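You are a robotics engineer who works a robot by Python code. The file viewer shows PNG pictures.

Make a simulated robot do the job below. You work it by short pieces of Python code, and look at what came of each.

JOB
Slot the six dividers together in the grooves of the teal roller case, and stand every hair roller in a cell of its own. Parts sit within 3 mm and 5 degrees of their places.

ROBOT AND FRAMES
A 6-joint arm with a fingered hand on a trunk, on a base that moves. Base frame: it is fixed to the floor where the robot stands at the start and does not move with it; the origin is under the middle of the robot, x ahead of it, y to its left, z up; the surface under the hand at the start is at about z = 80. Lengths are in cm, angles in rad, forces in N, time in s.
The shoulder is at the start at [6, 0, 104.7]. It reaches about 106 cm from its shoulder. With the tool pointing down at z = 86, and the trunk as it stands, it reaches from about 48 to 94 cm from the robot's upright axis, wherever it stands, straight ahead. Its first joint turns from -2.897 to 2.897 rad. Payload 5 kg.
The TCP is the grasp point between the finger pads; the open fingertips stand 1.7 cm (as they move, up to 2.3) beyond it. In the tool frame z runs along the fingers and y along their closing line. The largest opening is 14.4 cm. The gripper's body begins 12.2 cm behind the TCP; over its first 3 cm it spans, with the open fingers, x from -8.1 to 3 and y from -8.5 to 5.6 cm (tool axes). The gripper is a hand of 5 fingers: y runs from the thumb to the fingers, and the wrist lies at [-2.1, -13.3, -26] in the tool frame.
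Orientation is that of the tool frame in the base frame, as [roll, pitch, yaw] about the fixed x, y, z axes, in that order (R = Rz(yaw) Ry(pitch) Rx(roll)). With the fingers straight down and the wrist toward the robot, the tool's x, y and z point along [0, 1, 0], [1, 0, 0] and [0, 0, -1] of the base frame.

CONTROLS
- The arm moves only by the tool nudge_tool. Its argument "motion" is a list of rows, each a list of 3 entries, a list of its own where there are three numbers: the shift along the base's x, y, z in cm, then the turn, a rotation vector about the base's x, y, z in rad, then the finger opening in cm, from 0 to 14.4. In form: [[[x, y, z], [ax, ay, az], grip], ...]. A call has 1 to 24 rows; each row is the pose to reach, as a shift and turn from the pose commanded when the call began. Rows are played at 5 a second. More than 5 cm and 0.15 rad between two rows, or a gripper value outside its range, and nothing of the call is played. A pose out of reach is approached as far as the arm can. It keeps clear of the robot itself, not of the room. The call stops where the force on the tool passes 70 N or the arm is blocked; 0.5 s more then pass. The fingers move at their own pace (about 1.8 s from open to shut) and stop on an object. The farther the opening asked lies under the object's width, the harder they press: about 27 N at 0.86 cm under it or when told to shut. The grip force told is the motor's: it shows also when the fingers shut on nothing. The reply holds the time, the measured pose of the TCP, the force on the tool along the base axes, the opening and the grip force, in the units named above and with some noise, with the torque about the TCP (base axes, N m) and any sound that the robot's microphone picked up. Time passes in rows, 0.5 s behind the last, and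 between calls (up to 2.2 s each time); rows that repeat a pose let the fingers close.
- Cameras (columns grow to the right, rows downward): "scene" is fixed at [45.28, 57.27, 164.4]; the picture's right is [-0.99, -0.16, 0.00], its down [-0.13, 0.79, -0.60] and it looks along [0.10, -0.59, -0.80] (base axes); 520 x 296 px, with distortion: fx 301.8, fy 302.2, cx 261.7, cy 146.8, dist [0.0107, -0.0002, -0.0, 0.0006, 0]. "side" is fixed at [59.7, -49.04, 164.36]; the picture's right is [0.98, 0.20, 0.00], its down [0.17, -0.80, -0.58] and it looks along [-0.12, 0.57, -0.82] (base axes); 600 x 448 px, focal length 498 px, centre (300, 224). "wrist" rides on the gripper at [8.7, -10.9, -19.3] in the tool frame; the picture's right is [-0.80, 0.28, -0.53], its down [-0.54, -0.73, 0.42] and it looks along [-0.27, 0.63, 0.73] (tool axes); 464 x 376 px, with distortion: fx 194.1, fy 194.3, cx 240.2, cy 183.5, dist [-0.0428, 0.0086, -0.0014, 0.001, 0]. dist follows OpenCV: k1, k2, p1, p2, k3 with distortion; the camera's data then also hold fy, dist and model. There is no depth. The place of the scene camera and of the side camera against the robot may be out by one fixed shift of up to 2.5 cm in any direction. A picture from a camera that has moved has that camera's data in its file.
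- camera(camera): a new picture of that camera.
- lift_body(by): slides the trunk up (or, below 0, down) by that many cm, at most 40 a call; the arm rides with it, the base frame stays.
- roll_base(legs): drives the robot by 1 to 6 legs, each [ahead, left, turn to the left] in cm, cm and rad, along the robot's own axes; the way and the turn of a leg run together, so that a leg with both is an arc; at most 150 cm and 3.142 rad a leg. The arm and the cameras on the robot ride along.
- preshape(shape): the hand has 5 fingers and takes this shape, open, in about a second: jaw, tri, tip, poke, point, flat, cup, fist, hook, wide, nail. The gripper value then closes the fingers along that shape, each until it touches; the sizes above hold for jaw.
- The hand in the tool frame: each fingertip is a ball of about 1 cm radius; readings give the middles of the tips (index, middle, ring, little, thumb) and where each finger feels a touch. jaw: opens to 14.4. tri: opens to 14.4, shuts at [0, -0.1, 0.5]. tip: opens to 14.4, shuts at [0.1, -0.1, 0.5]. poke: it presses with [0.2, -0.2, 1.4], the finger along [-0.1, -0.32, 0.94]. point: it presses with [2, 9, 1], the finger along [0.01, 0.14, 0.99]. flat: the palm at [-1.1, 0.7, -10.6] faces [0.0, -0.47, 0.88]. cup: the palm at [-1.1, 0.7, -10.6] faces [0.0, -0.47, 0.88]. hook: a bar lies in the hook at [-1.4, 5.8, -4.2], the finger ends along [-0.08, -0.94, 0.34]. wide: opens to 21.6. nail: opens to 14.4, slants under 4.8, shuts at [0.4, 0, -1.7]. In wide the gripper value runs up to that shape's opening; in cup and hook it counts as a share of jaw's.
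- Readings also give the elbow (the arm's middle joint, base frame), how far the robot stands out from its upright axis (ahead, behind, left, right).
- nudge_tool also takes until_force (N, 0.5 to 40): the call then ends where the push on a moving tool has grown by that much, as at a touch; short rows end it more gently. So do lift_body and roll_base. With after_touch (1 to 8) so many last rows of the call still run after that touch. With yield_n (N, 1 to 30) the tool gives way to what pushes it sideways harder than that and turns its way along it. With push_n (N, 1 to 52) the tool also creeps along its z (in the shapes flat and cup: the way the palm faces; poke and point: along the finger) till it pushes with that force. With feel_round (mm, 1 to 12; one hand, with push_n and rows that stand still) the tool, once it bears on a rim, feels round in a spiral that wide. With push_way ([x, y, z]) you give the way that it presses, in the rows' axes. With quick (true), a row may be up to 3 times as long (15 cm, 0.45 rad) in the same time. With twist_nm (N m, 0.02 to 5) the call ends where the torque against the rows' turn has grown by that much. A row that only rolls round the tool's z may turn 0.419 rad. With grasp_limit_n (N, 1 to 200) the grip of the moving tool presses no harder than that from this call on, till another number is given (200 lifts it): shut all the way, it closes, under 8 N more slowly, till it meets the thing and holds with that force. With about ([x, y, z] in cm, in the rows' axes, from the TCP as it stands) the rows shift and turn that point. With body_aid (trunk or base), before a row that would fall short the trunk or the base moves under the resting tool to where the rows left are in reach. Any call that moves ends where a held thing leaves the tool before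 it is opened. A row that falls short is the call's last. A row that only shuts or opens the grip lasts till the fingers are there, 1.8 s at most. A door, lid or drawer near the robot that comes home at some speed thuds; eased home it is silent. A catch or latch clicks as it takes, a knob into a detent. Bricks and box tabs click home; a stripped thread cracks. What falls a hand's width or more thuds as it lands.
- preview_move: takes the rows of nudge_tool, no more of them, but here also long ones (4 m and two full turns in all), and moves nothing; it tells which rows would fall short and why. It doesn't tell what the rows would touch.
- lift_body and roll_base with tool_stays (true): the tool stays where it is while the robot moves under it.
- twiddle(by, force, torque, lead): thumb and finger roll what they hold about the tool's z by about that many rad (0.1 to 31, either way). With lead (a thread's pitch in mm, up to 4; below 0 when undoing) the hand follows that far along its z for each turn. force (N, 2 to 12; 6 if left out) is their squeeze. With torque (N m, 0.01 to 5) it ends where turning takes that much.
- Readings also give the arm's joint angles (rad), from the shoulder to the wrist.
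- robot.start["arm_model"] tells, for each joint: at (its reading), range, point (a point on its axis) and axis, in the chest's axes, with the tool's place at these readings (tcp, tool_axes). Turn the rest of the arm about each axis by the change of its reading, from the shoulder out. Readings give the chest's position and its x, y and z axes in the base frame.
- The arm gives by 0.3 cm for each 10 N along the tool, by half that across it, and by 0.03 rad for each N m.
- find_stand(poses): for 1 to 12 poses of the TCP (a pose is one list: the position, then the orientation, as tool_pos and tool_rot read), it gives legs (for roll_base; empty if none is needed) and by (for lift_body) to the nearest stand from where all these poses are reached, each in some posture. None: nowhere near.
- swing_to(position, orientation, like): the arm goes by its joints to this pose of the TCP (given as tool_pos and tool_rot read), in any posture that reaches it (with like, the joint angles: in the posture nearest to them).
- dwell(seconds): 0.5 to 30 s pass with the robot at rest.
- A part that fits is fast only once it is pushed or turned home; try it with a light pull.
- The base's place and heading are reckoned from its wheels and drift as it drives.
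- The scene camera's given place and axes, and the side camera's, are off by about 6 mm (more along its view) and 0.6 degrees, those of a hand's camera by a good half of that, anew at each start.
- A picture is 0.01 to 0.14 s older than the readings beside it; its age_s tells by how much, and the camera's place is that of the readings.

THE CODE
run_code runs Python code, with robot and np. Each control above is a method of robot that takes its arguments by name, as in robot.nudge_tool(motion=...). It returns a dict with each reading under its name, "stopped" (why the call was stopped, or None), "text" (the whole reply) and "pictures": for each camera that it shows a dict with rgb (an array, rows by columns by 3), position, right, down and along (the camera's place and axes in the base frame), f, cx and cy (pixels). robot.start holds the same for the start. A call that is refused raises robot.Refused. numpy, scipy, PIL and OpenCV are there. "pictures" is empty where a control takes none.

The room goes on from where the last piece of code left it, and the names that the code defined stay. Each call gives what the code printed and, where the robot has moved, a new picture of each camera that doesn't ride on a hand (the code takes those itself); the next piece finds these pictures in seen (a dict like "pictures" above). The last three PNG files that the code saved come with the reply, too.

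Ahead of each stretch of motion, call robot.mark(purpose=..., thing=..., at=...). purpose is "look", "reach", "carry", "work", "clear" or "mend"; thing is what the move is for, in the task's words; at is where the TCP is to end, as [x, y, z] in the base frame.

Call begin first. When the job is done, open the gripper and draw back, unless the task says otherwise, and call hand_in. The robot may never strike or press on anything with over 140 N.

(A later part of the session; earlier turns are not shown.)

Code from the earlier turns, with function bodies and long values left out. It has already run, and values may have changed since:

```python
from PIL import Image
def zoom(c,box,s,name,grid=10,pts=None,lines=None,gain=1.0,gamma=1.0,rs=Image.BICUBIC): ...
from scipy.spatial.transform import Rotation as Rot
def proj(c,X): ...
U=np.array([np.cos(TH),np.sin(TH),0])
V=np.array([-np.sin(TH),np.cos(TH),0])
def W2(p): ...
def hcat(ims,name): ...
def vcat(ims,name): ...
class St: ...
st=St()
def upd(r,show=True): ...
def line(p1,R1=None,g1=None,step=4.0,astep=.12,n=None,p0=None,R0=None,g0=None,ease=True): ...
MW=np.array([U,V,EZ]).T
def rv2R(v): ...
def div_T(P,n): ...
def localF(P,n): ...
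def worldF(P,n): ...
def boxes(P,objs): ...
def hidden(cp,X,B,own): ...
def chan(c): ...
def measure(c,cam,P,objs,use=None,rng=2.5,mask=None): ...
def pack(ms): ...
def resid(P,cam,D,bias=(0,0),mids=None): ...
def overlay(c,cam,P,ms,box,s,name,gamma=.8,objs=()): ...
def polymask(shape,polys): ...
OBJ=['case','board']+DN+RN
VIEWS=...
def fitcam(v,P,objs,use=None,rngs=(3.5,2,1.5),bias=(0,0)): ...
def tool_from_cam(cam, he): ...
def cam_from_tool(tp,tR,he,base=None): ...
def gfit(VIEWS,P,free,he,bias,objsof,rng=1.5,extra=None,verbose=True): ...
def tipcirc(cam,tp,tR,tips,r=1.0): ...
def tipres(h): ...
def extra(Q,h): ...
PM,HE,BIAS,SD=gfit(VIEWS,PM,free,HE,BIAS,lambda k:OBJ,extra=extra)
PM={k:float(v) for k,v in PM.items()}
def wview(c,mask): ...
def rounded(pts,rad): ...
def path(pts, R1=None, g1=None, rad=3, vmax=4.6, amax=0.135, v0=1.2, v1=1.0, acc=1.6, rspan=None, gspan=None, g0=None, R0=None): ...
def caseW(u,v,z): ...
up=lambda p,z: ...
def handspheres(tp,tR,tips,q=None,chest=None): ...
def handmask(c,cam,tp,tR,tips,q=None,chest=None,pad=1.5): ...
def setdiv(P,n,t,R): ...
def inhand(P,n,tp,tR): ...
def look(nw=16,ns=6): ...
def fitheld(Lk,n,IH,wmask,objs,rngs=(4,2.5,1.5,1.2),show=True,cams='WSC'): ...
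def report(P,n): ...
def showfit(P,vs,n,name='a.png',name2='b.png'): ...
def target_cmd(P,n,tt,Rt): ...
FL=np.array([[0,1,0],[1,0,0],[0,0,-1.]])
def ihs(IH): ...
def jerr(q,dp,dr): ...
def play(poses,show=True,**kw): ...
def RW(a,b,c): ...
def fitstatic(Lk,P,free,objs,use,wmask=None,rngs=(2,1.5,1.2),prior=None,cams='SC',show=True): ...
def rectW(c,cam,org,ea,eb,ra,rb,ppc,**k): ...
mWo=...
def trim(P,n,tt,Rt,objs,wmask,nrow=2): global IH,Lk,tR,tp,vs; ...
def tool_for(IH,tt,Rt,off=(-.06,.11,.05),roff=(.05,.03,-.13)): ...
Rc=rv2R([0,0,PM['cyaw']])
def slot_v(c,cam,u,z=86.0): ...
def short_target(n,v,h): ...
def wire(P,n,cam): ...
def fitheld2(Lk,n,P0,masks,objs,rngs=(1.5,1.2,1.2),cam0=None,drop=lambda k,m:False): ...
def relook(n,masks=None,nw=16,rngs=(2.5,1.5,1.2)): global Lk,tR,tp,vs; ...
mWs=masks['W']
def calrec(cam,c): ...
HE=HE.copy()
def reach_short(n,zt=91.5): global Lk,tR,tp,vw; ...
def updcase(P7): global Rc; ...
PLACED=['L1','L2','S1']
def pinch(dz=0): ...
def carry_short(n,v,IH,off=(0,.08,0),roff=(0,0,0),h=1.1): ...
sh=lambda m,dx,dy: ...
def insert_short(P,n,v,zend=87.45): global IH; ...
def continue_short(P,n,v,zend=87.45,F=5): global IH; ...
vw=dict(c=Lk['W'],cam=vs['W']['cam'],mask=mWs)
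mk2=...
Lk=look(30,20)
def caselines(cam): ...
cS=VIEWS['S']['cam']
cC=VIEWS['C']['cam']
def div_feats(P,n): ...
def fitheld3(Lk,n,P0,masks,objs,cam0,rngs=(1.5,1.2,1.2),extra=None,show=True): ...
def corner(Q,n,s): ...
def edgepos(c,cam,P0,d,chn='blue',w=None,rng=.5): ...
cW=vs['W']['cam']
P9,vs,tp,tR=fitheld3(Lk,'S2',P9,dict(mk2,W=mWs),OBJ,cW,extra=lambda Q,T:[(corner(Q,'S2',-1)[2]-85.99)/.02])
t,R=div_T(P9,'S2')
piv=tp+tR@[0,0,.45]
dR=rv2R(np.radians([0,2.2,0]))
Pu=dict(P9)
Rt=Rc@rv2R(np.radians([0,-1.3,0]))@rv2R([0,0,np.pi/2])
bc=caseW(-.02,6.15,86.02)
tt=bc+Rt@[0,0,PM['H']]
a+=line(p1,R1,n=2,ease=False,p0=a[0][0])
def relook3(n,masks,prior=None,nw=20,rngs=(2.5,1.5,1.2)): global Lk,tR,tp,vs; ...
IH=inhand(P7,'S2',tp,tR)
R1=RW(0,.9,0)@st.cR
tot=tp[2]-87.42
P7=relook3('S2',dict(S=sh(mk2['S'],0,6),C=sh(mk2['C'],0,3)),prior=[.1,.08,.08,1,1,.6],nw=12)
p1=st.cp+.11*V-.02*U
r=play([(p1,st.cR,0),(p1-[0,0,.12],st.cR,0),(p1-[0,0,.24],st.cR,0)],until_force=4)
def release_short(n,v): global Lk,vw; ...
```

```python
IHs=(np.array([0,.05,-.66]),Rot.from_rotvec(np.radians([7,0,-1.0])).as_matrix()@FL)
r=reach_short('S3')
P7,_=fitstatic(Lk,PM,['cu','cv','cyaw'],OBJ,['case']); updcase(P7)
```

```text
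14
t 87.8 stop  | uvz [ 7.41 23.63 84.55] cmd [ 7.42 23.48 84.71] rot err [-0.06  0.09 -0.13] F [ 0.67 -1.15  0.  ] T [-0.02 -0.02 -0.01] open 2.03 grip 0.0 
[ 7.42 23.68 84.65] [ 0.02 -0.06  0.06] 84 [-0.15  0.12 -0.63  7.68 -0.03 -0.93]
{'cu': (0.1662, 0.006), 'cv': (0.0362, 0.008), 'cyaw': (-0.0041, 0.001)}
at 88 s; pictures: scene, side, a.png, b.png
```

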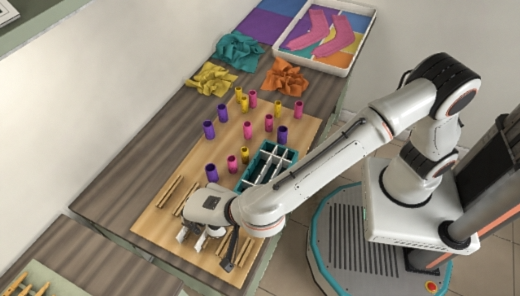

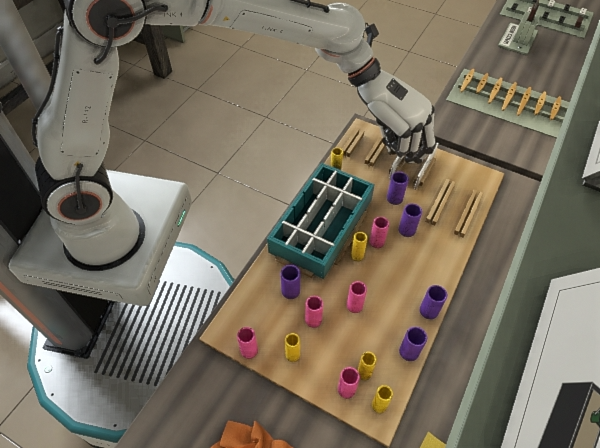

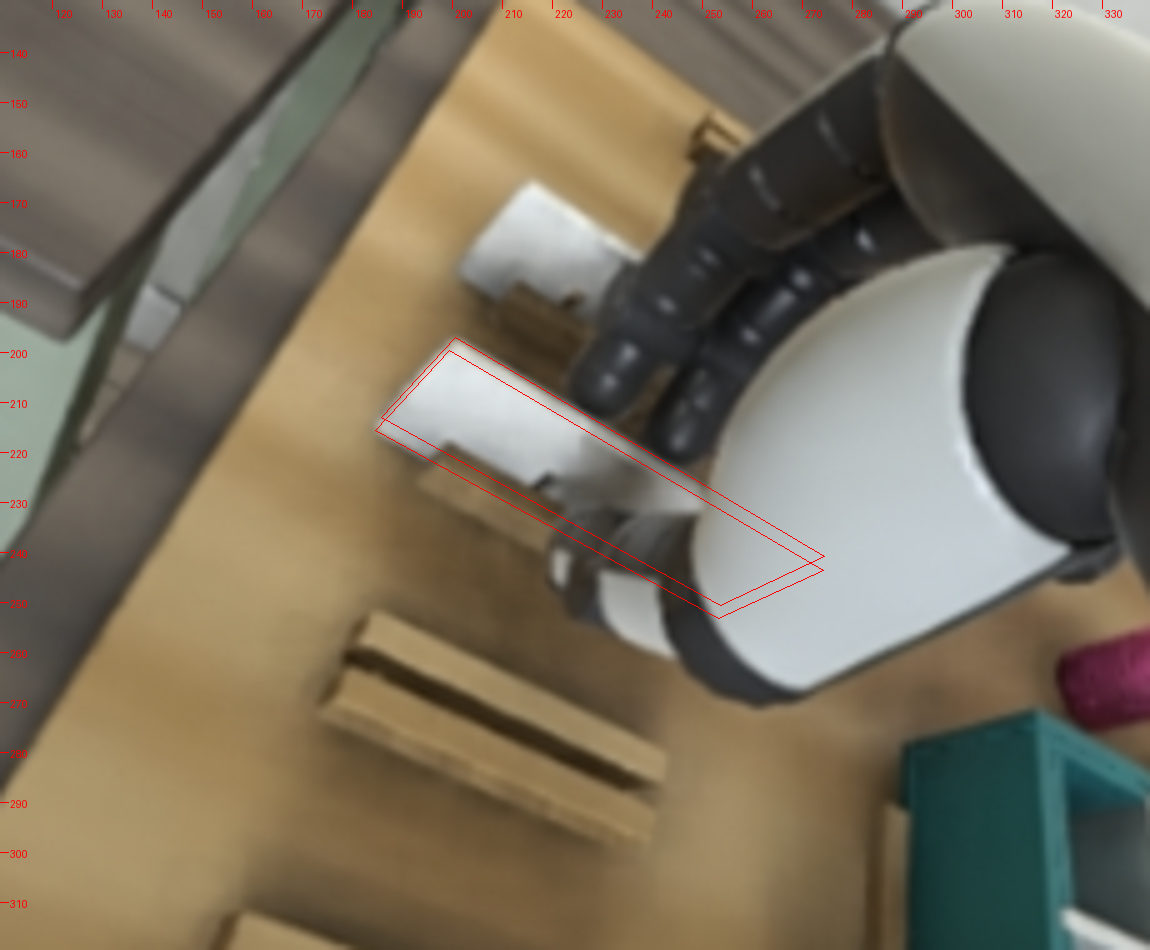

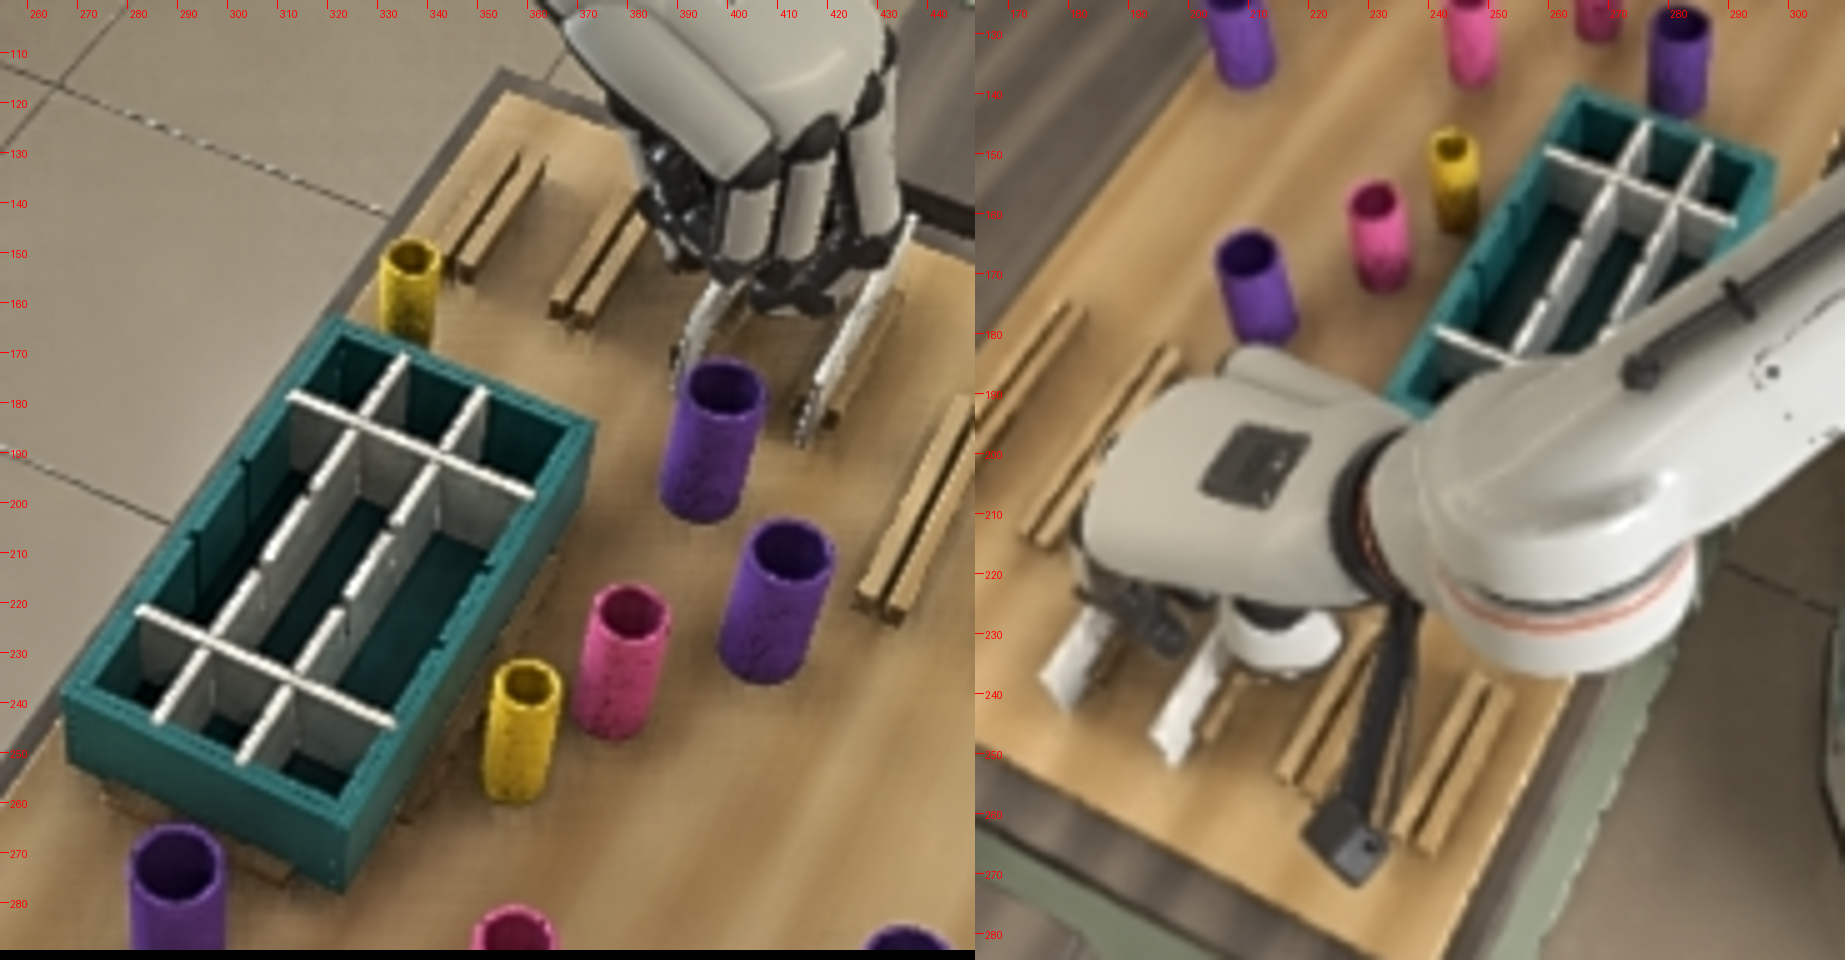

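```python
pinch()
IH=(np.array([-.1,.08,-.6]),IHs[1])
r=carry_short('S3',-2.05,IH,off=(.08,.06,0),h=.95)
P7=relook3('S3',None,prior=[.15,.1,.4,2,.7,3],rngs=(4,2.5,1.5,1.2)); calrec(vs['W']['cam'],Lk['W'])
```

```text
t 89.5 stop  | uvz [ 7.39 23.63 84.55] cmd [ 7.42 23.48 84.71] rot err [-0.23  0.1  -0.01] F [-0.82 -1.09  0.1 ] T [-0.01  0.02  0.02] open 0.23 grip 26.9 
[[1.18, 1.0, 0.41], [-1.19, 0.94, 0.48], [-3.64, -1.02, -8.67], [-5.1, -1.0, -9.43], [-0.04, -1.07, 0.31]] [[1.09, 0.14, 0.42], [-1.17, 0.16, 0.43], None, None, [-0.05, -0.15, 0.4]]
18
t 93.5 stop  | uvz [ 0.22 -2.05 90.57] cmd [ 0.18 -2.07 90.71] rot err [ 0.26 -0.06 -0.06] F [-0.29 -0.09  0.3 ] T [-0.04  0.02 -0.01] open 0.18 grip 27.4 
[[1.07, 0.91, 0.51], [-1.41, 0.87, 0.47], [-3.65, -0.66, -9.26], [-5.33, -0.77, -10.05], [-0.12, -0.98, 0.3]] [[1.11, 0.28, 0.39], [-1.39, 0.17, 0.31], None, None, [-0.1, -0.22, 0.46]] [-0.07, -0.16, 0.32]
cost 222.0 tool [ 0.18 -1.92 90.66] n {'W': 12, 'S': 14, 'C': 2}
   bot+ [5.433, -2.265, 87.053]
   bot- [-5.612, -1.566, 86.814]
   top+ [5.341, -2.228, 91.43]
   top- [-5.704, -1.529, 91.191]
   lean (about u,v) deg [-0.5  -1.21] yaw rel -93.63
   sd [0.01 0.02 0.02] [0.3  0.26 0.2 ] IH [-0.2   0.   -0.66  6.48  1.06  2.71]
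at 94 s; pictures: scene, side, a.png, b.png
```

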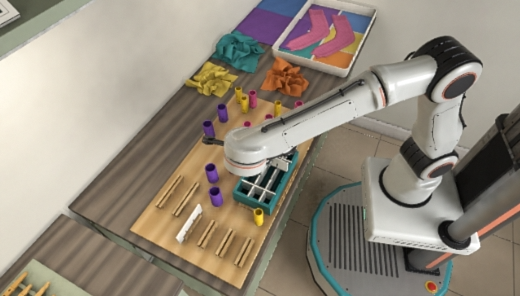

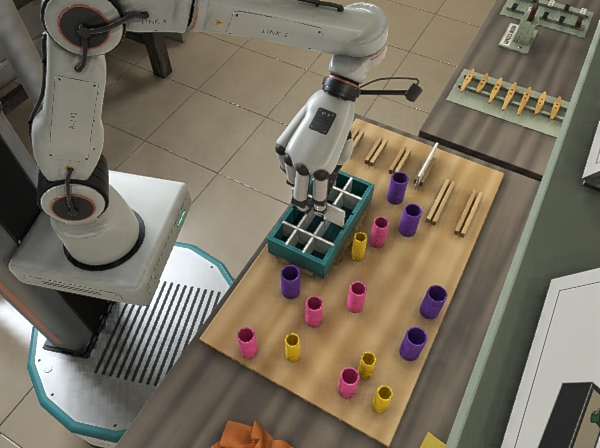

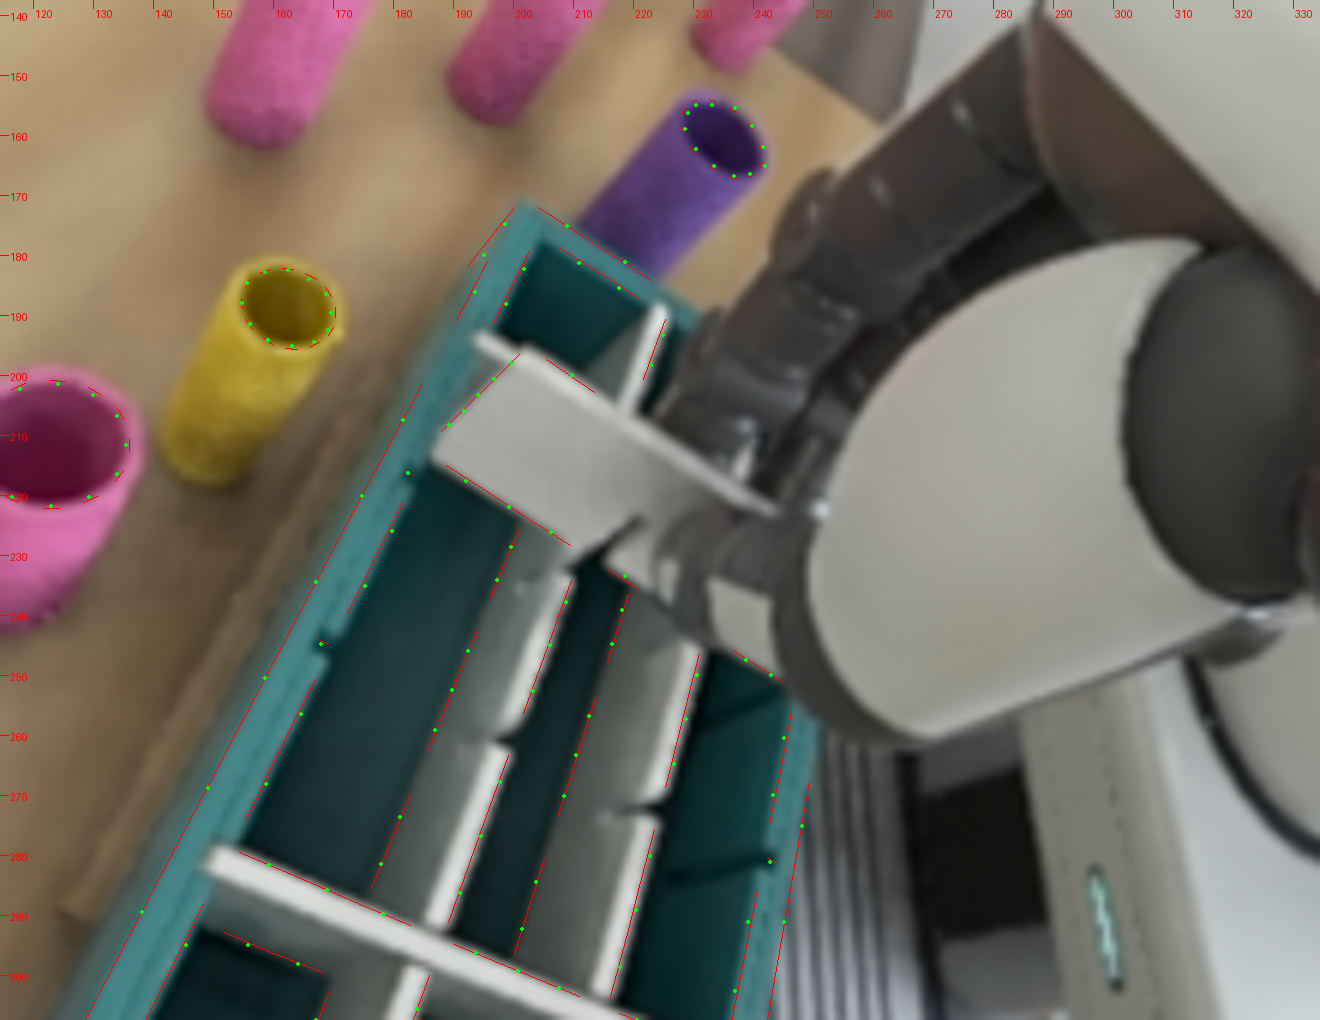

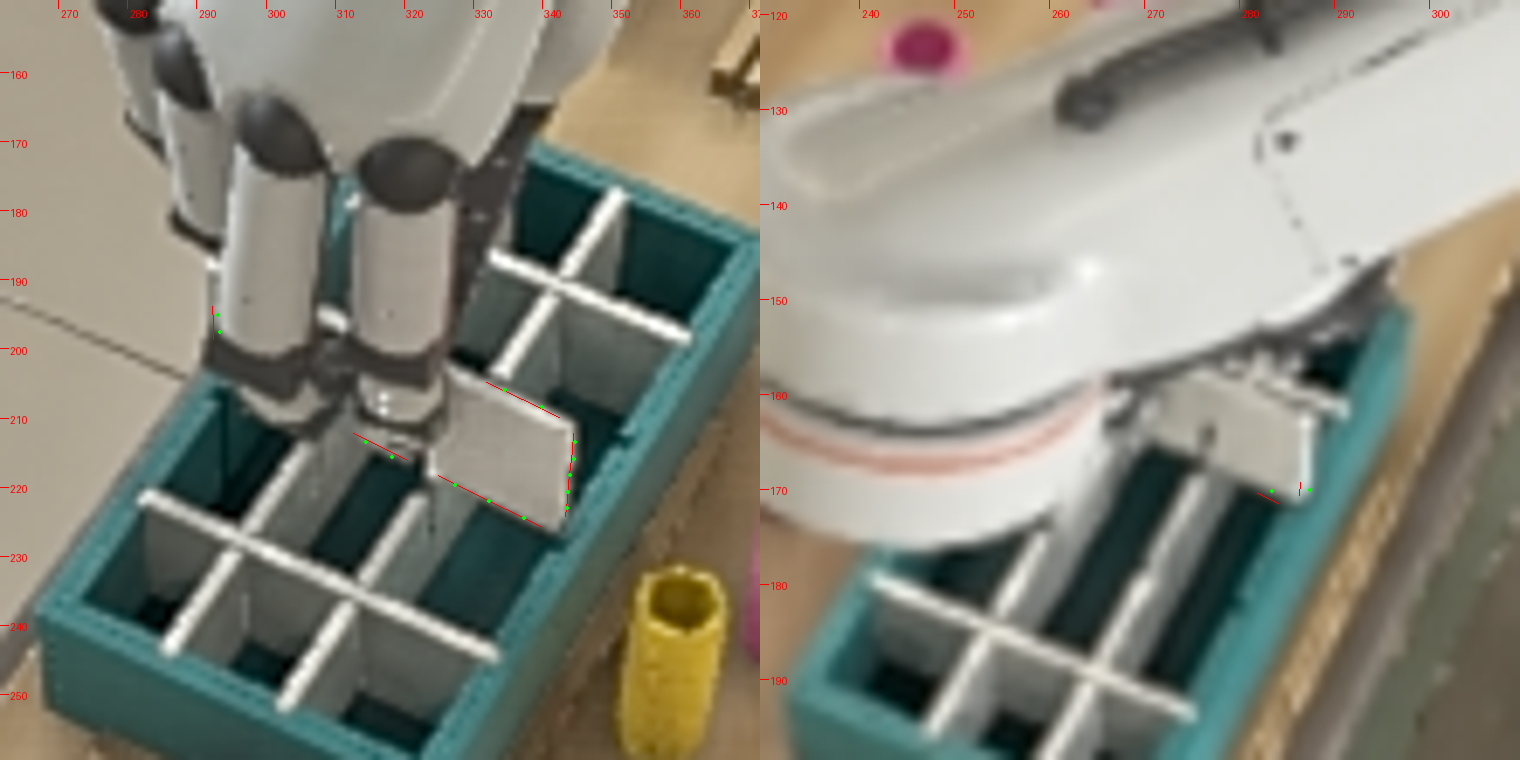

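```python
import inspect
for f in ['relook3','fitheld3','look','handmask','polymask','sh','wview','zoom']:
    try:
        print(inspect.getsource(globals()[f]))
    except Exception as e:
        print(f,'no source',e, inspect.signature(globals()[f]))
showfit(P7,vs,'S3')
```

```text
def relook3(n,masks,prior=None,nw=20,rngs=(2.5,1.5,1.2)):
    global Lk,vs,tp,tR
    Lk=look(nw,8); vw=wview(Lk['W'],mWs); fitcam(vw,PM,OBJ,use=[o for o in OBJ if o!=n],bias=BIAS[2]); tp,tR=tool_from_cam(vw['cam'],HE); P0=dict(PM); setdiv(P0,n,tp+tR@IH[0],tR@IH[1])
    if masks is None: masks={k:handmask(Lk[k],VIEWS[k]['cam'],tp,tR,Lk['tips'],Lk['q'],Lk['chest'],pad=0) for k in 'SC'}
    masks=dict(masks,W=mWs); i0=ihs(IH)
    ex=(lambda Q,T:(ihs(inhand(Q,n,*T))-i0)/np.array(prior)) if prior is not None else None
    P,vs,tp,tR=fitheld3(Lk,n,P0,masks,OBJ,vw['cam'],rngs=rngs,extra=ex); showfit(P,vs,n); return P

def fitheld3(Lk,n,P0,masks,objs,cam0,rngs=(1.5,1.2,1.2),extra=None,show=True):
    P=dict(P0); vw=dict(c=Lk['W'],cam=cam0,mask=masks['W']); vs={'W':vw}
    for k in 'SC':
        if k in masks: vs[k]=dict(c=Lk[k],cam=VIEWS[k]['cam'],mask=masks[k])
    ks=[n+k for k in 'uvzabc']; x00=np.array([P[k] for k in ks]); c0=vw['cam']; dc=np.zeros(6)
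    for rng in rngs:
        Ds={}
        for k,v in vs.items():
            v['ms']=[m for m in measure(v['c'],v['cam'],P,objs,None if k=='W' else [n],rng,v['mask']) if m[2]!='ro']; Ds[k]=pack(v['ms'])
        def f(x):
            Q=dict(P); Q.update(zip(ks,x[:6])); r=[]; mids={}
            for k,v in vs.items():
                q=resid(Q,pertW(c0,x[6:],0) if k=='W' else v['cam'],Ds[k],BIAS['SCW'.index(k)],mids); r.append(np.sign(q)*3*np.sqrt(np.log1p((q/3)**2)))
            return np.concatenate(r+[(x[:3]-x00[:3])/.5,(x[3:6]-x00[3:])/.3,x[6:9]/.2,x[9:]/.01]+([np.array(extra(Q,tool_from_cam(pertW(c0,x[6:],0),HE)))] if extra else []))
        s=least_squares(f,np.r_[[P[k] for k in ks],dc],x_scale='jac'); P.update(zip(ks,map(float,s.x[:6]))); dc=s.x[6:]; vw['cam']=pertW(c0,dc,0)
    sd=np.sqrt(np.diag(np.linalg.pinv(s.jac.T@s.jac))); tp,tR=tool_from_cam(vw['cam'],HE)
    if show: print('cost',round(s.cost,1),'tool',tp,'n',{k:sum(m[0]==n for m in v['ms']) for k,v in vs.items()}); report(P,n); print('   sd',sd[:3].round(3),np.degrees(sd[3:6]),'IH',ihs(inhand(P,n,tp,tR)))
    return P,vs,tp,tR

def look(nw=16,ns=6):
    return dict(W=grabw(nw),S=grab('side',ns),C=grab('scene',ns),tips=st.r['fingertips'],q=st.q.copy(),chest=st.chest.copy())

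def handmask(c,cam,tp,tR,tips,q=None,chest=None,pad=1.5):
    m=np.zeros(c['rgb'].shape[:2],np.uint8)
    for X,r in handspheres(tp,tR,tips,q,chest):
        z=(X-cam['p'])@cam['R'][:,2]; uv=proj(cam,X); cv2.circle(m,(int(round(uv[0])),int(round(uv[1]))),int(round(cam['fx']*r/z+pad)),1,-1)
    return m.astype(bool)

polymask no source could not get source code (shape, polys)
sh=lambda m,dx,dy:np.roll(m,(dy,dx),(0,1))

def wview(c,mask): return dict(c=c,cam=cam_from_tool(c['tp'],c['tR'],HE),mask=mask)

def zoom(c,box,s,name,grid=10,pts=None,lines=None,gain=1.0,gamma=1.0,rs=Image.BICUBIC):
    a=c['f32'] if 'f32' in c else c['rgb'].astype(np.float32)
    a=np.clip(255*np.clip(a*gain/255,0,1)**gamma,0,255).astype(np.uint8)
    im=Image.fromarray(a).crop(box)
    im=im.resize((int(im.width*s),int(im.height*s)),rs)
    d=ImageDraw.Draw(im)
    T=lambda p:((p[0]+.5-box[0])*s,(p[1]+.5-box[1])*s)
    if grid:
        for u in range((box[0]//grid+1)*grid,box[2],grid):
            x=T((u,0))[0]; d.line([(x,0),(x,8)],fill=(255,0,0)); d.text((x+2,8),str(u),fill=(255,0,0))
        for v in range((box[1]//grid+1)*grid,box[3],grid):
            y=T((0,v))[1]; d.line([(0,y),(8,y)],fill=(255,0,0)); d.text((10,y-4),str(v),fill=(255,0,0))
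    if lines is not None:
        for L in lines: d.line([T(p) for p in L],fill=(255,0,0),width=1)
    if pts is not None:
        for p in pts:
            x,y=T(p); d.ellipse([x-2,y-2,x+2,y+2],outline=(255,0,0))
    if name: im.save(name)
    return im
at 94 s; pictures: a.png, b.png
```

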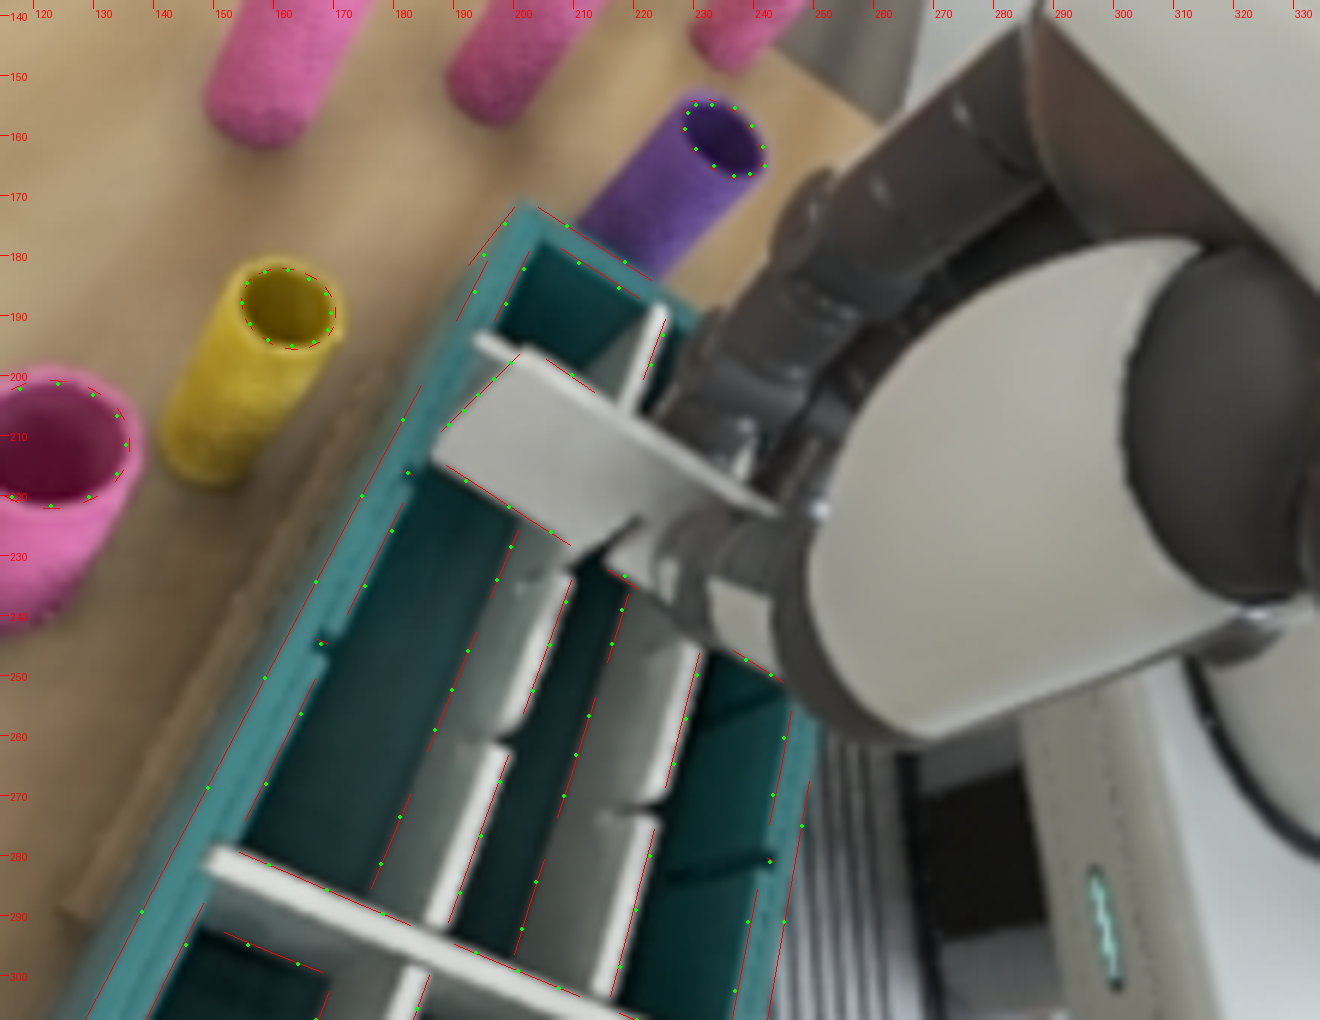

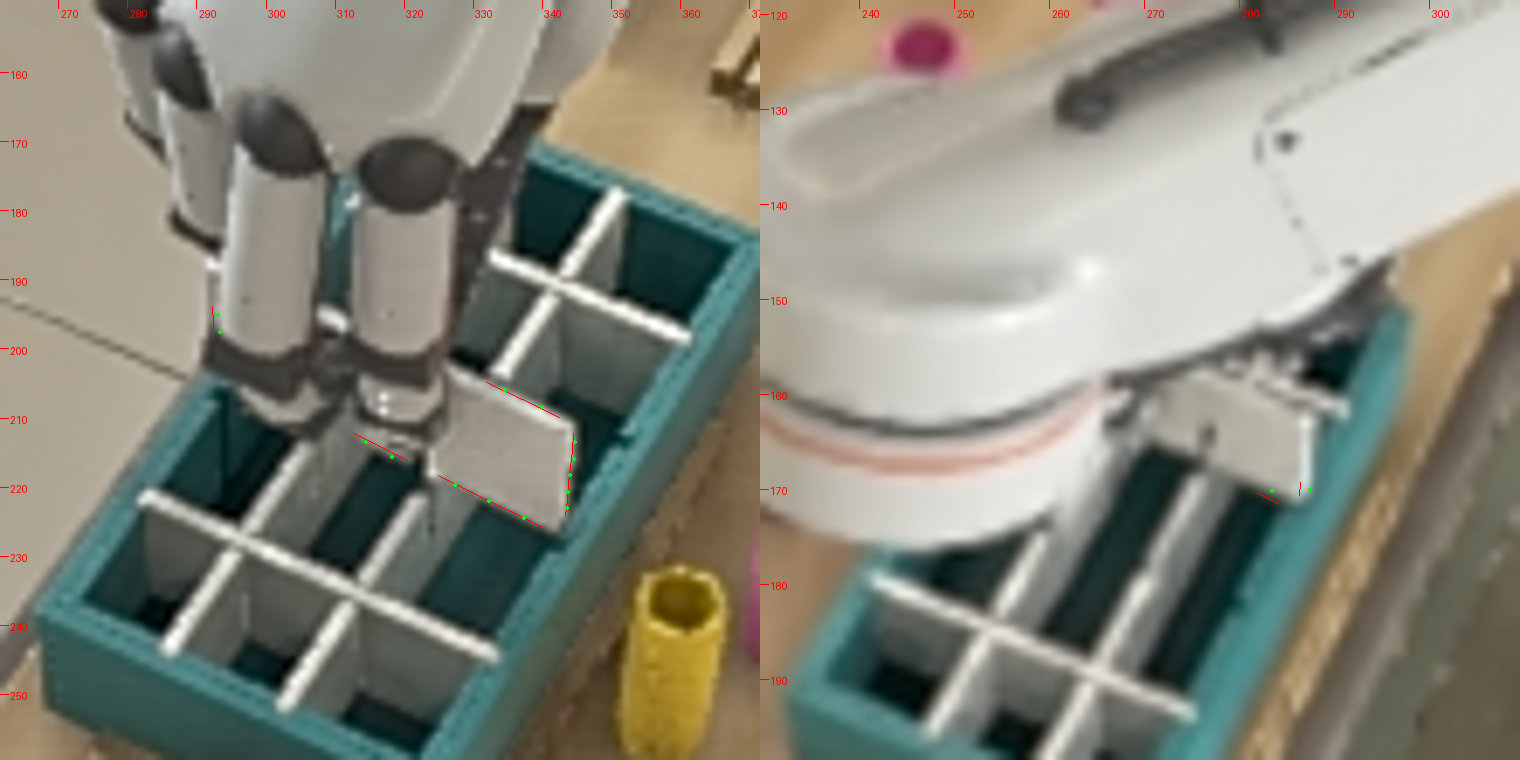

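```python
shS=Lk['S']['rgb'].shape[:2]; shC=Lk['C']['rgb'].shape[:2]
mk3={'S':polymask(shS,[[(260,100),(360,100),(345,165),(330,195),(327,214),(322,216),(312,212),(305,215),(288,206),(270,170)]]),
     'C':polymask(shC,[[(200,100),(320,100),(300,148),(283,156),(273,158),(270,165),(262,175),(200,185)]])}
print(mk3['S'].sum(),mk3['C'].sum())
vw=wview(Lk['W'],mWs); fitcam(vw,PM,OBJ,use=[o for o in OBJ if o!='S3'],bias=BIAS[2])
P8,vs,tp,tR=fitheld3(Lk,'S3',P7,dict(mk3,W=mWs),OBJ,vw['cam'],rngs=(2,1.5,1.2)); showfit(P8,vs,'S3')
```

```text
8505 7817
cost 194.5 tool [ 0.17 -1.92 90.65] n {'W': 10, 'S': 10, 'C': 12}
   bot+ [5.427, -2.174, 87.065]
   bot- [-5.636, -1.904, 86.804]
   top+ [5.324, -2.186, 91.442]
   top- [-5.74, -1.916, 91.182]
   lean (about u,v) deg [ 0.15 -1.35] yaw rel -91.4
   sd [0.01 0.02 0.03] [0.25 0.33 0.24] IH [-0.22  0.17 -0.64  7.11  1.3   0.49]
at 94 s; pictures: a.png, b.png
```

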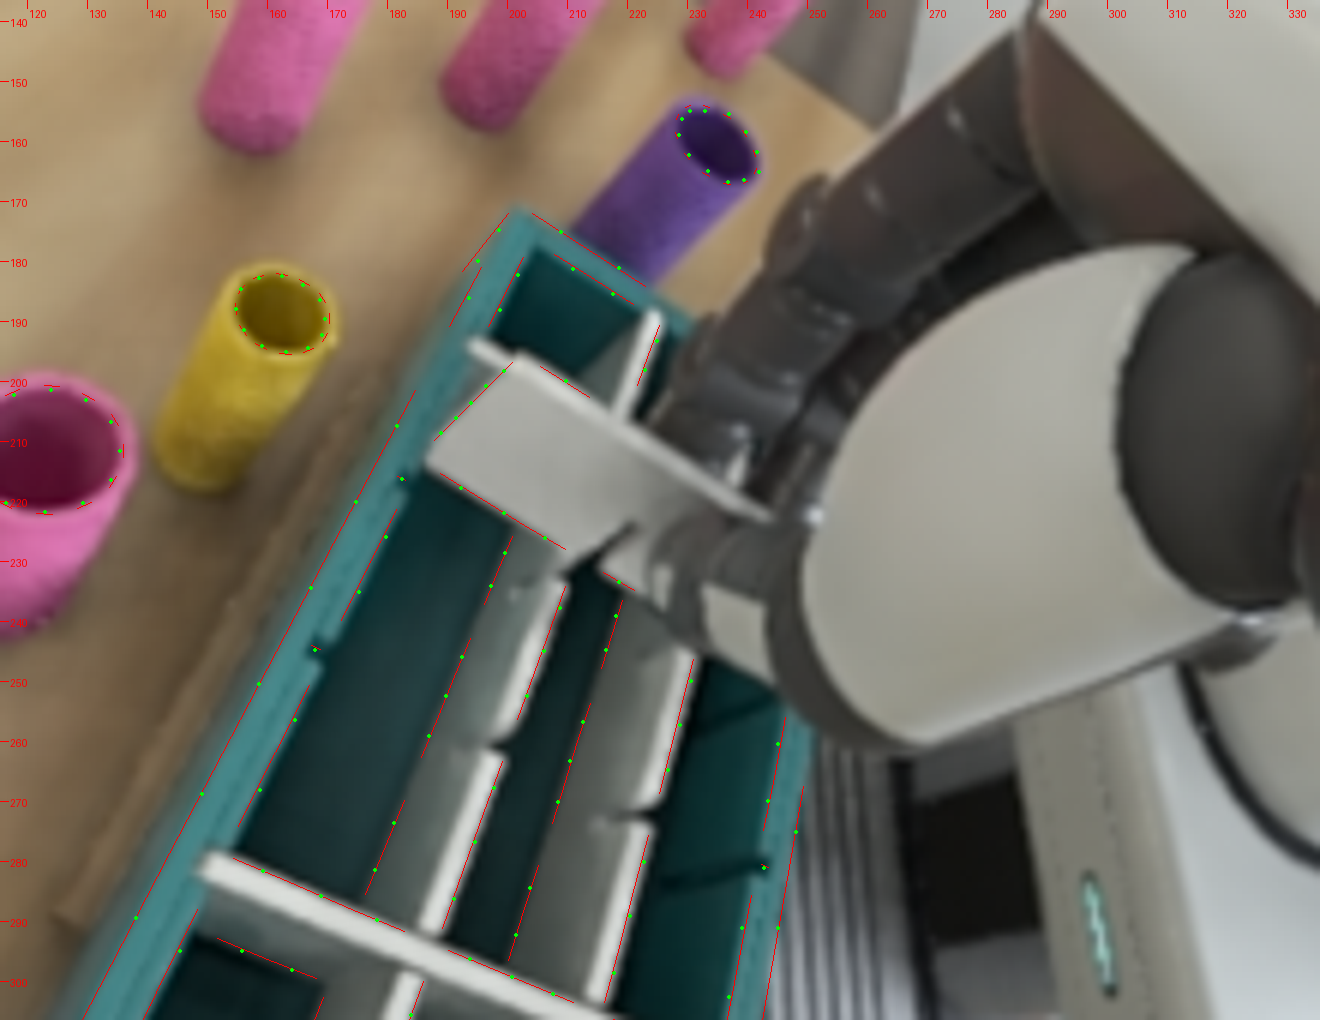

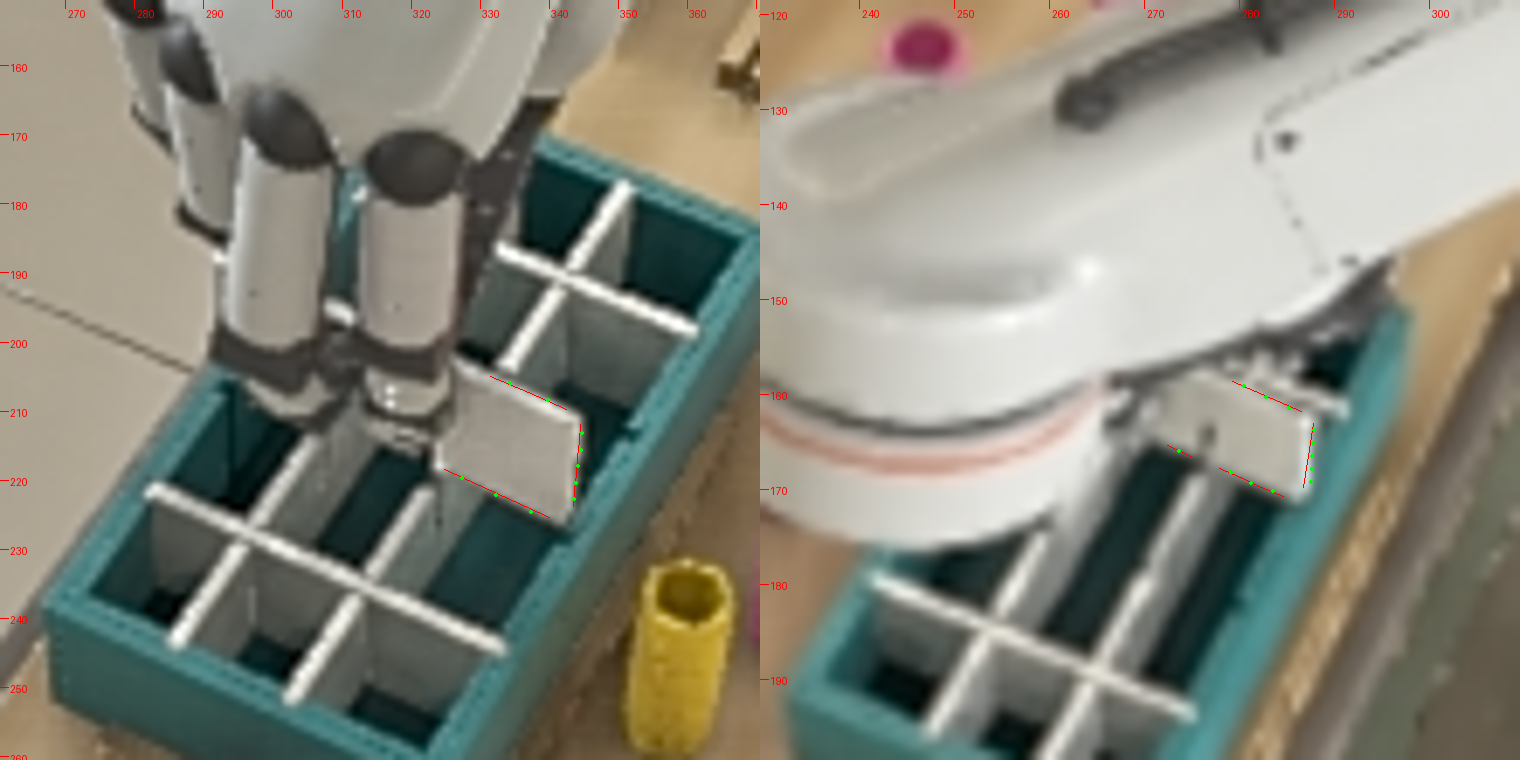

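```python
cam=vs['W']['cam']
vcat([hcat([zoom(Lk['W'],(178,185,258,262),9,None,gamma=.8),zoom(Lk['W'],(178,185,258,262),9,None,gamma=.8,lines=wire(P8,'S3',cam))],None),
hcat([zoom(Lk['W'],(178,185,258,262),9,None,gamma=.8,lines=wire(P7,'S3',cam)),zoom(Lk['W'],(215,225,255,263),18,None,gamma=.8)],None)],'a.png')
hcat([zoom(Lk['S'],(282,178,352,232),10,None,lines=wire(P8,'S3',cS)),zoom(Lk['S'],(282,178,352,232),10,None,lines=wire(P7,'S3',cS))],'b.png')
zoom(Lk['S'],(282,178,352,232),16,'c.png')
```

```text
Traceback (most recent call last):
  File "code64", line 2, in <module>
    vcat([hcat([zoom(Lk['W'],(178,185,258,262),9,None,gamma=.8),zoom(Lk['W'],(178,185,258,262),9,None,gamma=.8,lines=wire(P8,'S3',cam))],None),
          ~~~~^^^^^^^^^^^^^^^^^^^^^^^^^^^^^^^^^^^^^^^^^^^^^^^^^^^^^^^^^^^^^^^^^^^^^^^^^^^^^^^^^^^^^^^^^^^^^^^^^^^^^^^^^^^^^^^^^^^^^^^^^^^^^^^^
  File "code5", line 32, in hcat
    im.save(name)
    ~~~~~~~^^^^^^
ValueError: unknown file extension:
at 94 s; pictures: none, as the robot has not moved
```

```python
def hcat(ims,name=None):
    W=sum(i.width for i in ims); H=max(i.height for i in ims); im=Image.new('RGB',(W,H)); x=0
    for i in ims: im.paste(i,(x,0)); x+=i.width
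    if name: im.save(name)
    return im
def vcat(ims,name=None):
    W=max(i.width for i in ims); H=sum(i.height for i in ims); im=Image.new('RGB',(W,H)); y=0
    for i in ims: im.paste(i,(0,y)); y+=i.height
    if name: im.save(name)
    return im
cam=vs['W']['cam']
vcat([hcat([zoom(Lk['W'],(178,185,258,262),9,None,gamma=.8),zoom(Lk['W'],(178,185,258,262),9,None,gamma=.8,lines=wire(P8,'S3',cam))],None),
hcat([zoom(Lk['W'],(178,185,258,262),9,None,gamma=.8,lines=wire(P7,'S3',cam)),zoom(Lk['W'],(215,225,255,263),18,None,gamma=.8)],None)],'a.png')
hcat([zoom(Lk['S'],(282,178,352,232),10,None,lines=wire(P8,'S3',cS)),zoom(Lk['S'],(282,178,352,232),10,None,lines=wire(P7,'S3',cS))],'b.png')
zoom(Lk['S'],(282,178,352,232),16,'c.png')
```

```text
at 94 s; pictures: a.png, b.png, c.png
```

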